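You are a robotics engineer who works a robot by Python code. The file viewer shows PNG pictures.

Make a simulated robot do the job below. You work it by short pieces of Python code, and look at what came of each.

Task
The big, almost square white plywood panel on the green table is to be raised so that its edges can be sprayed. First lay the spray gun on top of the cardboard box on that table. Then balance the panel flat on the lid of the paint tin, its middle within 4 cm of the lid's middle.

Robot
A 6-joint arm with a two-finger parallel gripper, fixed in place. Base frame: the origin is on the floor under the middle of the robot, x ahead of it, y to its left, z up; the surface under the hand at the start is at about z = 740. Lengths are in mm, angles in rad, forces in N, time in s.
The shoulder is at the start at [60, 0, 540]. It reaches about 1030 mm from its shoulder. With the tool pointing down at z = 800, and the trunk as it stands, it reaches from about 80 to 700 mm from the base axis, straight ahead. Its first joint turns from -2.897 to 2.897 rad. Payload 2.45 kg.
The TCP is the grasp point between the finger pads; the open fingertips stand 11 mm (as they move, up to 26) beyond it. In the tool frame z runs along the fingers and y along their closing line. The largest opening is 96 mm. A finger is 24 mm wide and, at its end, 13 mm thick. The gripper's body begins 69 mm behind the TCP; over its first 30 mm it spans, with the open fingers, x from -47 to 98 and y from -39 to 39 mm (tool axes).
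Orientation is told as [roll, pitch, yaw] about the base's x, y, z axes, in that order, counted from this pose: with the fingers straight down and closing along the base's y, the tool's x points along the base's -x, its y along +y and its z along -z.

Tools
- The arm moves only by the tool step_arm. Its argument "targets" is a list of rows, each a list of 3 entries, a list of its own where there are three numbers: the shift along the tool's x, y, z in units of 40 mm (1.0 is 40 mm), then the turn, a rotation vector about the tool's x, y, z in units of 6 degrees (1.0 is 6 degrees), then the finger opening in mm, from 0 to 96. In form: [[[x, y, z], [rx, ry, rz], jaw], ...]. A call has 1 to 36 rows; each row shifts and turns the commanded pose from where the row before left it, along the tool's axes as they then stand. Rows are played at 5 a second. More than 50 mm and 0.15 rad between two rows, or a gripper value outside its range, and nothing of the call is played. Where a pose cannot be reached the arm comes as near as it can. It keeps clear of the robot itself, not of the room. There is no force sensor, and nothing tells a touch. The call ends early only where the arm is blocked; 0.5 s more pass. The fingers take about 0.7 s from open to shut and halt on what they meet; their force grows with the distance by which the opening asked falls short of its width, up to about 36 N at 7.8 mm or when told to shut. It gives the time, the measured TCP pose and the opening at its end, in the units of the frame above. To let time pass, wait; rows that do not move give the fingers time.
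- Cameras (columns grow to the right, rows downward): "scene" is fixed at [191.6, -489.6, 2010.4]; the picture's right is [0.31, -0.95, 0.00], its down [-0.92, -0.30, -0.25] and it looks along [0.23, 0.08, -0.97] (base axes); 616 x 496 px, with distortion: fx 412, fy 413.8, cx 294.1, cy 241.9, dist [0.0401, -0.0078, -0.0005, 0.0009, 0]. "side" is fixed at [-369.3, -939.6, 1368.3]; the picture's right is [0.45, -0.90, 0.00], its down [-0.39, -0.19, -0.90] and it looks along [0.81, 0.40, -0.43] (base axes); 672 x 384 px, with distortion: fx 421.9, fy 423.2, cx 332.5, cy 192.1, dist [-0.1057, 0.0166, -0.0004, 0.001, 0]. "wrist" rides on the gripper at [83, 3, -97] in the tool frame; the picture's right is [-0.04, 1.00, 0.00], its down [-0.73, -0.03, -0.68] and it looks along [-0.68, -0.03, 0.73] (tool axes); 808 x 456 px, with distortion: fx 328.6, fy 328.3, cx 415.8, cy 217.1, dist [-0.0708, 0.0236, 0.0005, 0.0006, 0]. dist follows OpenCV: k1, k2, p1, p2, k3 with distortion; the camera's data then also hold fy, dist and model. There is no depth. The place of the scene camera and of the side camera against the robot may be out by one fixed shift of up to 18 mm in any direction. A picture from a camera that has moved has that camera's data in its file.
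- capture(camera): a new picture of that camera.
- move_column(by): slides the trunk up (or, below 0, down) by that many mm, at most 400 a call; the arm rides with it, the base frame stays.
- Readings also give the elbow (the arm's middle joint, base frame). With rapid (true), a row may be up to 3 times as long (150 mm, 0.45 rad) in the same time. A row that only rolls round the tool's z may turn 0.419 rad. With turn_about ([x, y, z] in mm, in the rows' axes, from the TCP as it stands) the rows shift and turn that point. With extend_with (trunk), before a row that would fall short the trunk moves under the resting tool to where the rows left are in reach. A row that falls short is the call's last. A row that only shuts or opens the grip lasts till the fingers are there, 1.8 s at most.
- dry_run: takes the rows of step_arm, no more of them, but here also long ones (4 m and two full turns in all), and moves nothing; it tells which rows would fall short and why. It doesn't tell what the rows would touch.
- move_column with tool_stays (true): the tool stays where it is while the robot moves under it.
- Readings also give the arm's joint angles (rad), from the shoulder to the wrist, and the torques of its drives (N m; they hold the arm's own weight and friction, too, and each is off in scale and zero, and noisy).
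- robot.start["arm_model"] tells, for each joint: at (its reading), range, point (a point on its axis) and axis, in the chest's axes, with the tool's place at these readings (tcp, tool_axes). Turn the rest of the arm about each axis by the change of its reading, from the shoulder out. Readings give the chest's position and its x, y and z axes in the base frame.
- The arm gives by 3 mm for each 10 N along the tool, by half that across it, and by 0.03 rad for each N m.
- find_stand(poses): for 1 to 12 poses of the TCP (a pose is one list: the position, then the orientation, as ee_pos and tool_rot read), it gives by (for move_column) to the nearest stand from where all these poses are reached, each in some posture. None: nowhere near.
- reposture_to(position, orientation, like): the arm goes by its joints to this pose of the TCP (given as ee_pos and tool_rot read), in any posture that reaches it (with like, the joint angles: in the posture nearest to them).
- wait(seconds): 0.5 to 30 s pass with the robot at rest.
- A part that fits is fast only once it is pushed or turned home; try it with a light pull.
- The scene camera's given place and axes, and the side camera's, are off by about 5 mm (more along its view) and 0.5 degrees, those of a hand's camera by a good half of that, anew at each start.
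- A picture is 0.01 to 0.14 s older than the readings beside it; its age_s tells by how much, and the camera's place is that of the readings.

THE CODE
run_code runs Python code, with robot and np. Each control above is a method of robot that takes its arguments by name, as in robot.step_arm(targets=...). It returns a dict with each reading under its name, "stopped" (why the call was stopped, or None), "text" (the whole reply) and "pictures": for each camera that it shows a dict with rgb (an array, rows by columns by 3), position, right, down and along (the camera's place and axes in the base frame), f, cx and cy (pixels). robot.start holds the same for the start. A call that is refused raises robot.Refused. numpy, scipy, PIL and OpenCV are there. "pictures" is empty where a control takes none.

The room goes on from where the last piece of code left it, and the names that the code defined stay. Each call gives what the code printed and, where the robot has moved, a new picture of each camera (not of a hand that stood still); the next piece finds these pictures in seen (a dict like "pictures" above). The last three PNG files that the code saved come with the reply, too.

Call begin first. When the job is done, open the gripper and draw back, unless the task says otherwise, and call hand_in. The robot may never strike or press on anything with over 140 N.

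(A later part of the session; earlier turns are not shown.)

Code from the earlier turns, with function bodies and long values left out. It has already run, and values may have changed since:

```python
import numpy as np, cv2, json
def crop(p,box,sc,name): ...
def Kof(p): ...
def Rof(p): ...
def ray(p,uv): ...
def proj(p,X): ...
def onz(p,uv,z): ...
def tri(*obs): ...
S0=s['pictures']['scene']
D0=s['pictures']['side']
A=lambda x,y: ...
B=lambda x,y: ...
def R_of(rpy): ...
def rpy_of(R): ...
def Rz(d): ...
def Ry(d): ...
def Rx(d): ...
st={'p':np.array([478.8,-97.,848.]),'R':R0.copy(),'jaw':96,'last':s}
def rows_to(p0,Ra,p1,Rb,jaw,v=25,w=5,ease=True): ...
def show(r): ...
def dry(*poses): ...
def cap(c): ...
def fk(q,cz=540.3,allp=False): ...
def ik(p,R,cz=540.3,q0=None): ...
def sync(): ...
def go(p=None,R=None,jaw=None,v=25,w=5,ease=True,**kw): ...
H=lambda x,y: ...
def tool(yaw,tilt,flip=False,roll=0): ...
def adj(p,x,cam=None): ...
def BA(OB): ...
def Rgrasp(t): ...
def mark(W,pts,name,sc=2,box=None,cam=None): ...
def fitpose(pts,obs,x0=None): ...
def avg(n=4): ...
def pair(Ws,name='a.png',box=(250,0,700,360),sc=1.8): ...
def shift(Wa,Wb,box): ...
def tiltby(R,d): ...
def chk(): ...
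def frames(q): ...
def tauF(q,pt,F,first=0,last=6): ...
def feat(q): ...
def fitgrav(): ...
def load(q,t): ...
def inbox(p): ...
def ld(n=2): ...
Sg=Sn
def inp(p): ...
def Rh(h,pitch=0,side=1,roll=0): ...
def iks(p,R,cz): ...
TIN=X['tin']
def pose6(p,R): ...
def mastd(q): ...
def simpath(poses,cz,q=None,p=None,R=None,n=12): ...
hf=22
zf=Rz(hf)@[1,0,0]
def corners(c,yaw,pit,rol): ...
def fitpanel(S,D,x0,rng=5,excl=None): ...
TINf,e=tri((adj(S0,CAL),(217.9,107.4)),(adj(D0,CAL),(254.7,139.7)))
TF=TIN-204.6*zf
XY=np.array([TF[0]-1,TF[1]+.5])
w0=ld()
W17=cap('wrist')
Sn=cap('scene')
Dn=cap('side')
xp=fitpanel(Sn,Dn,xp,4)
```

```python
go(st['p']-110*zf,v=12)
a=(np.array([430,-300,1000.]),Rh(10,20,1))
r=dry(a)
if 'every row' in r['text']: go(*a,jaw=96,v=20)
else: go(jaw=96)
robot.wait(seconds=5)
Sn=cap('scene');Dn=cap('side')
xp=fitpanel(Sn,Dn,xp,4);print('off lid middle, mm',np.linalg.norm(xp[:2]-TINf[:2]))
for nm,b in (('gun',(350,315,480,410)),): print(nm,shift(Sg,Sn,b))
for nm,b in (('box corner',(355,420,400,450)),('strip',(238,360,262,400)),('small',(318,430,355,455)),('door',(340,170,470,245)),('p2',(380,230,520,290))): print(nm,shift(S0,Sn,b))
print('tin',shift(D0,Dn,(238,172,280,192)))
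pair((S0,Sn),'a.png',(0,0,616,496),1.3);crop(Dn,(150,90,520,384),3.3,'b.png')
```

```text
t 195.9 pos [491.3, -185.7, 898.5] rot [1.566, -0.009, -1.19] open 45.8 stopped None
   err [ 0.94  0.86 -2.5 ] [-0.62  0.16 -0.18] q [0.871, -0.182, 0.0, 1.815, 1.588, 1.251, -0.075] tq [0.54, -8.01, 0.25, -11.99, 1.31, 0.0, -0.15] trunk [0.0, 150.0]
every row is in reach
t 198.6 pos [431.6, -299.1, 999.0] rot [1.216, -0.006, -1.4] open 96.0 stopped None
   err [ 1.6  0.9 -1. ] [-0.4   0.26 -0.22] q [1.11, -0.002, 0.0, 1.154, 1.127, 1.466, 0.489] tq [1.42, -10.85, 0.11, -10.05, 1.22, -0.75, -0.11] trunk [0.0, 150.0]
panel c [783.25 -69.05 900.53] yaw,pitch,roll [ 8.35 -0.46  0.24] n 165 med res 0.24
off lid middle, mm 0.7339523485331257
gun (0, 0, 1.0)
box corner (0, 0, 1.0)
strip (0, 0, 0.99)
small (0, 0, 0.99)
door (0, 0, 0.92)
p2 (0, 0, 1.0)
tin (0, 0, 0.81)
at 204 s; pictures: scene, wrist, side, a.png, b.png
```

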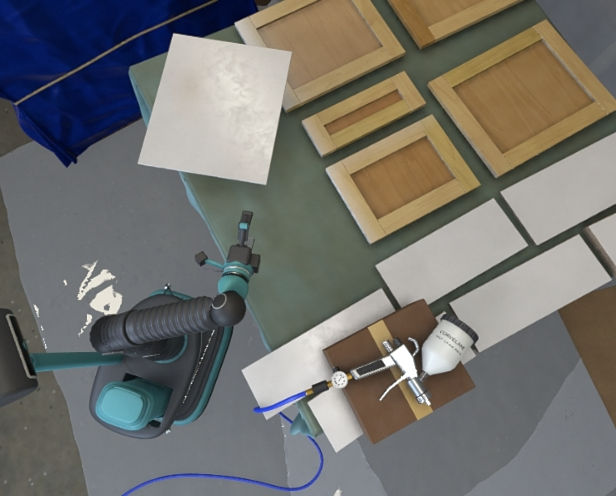

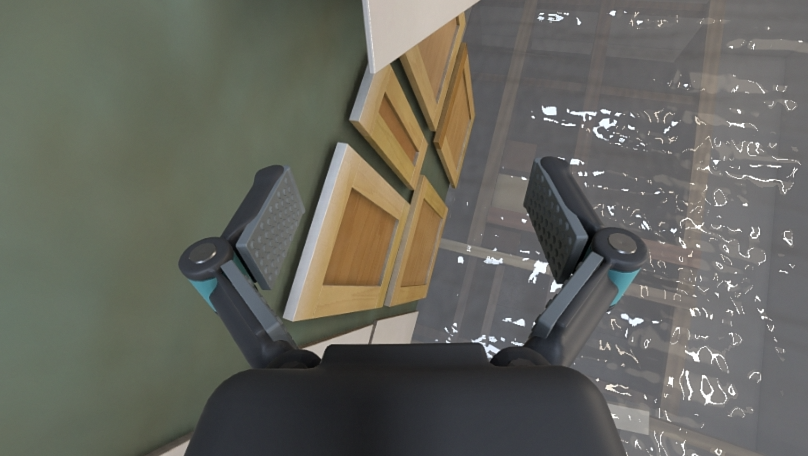

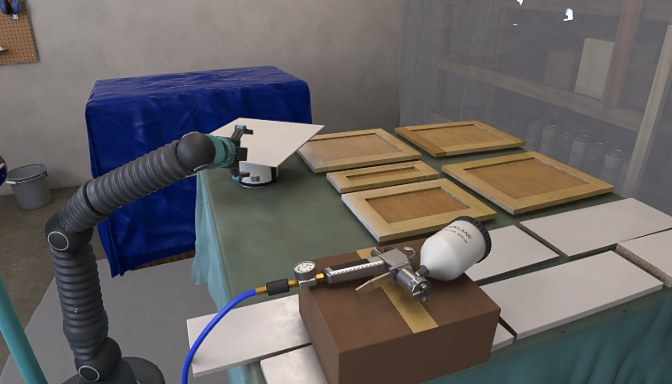

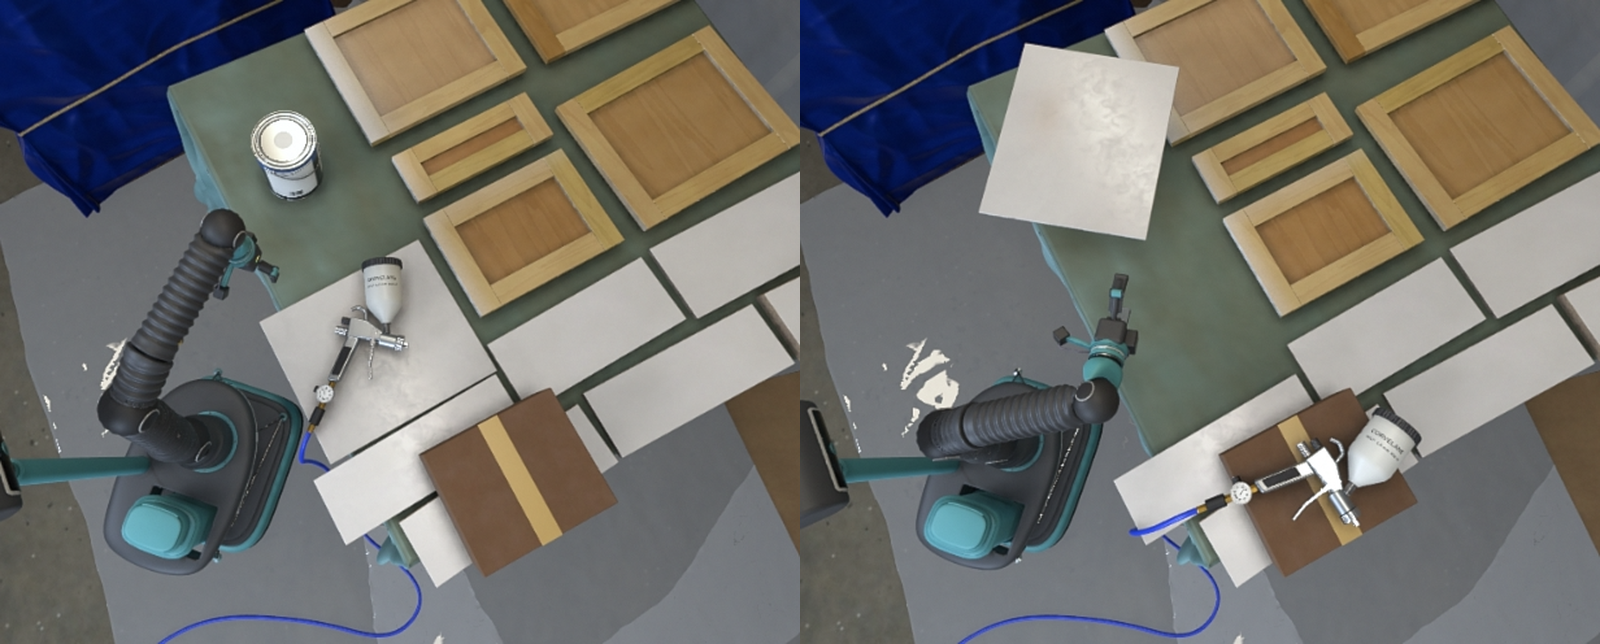

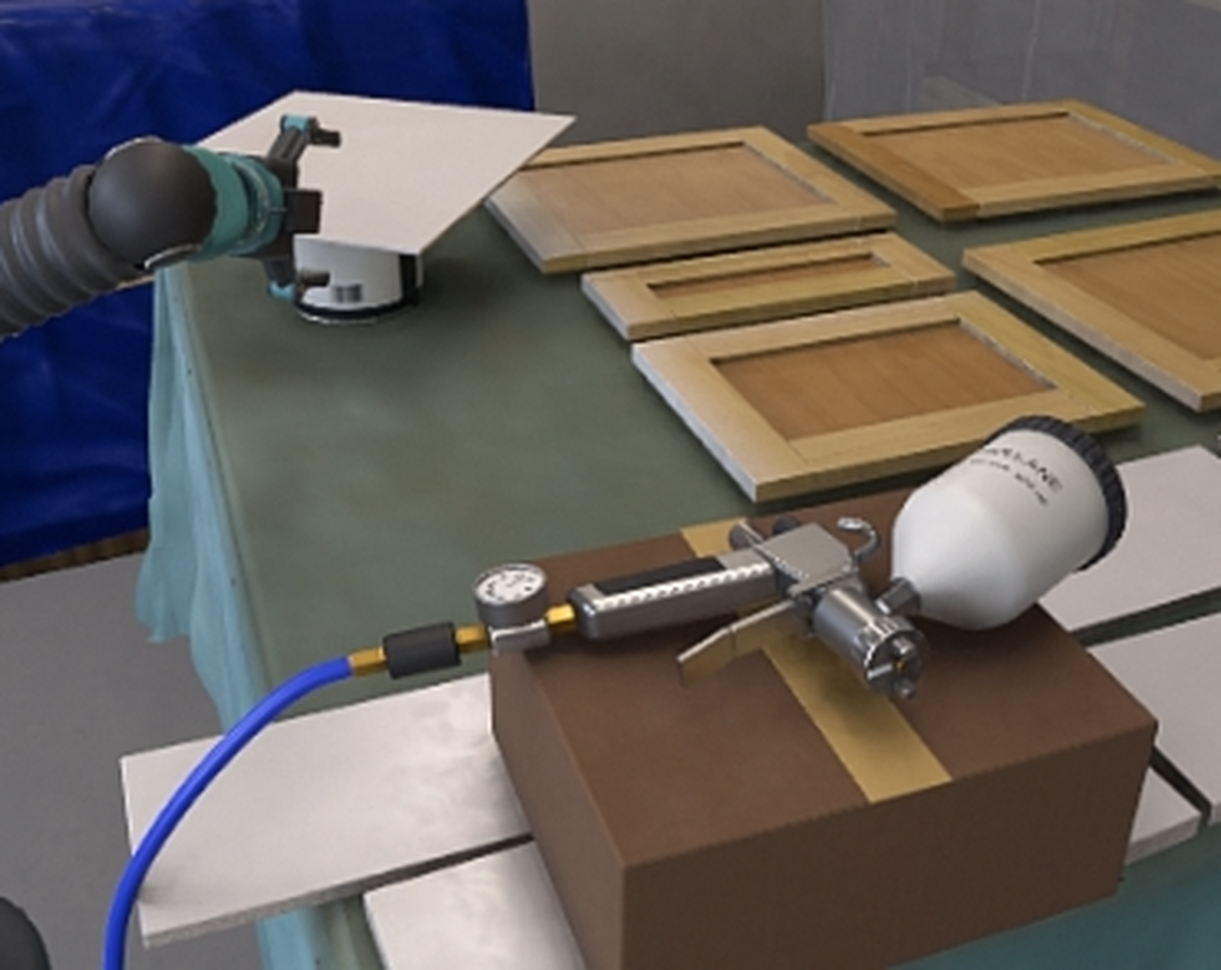

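Request:
hand_in()

```text
Handed in.
```

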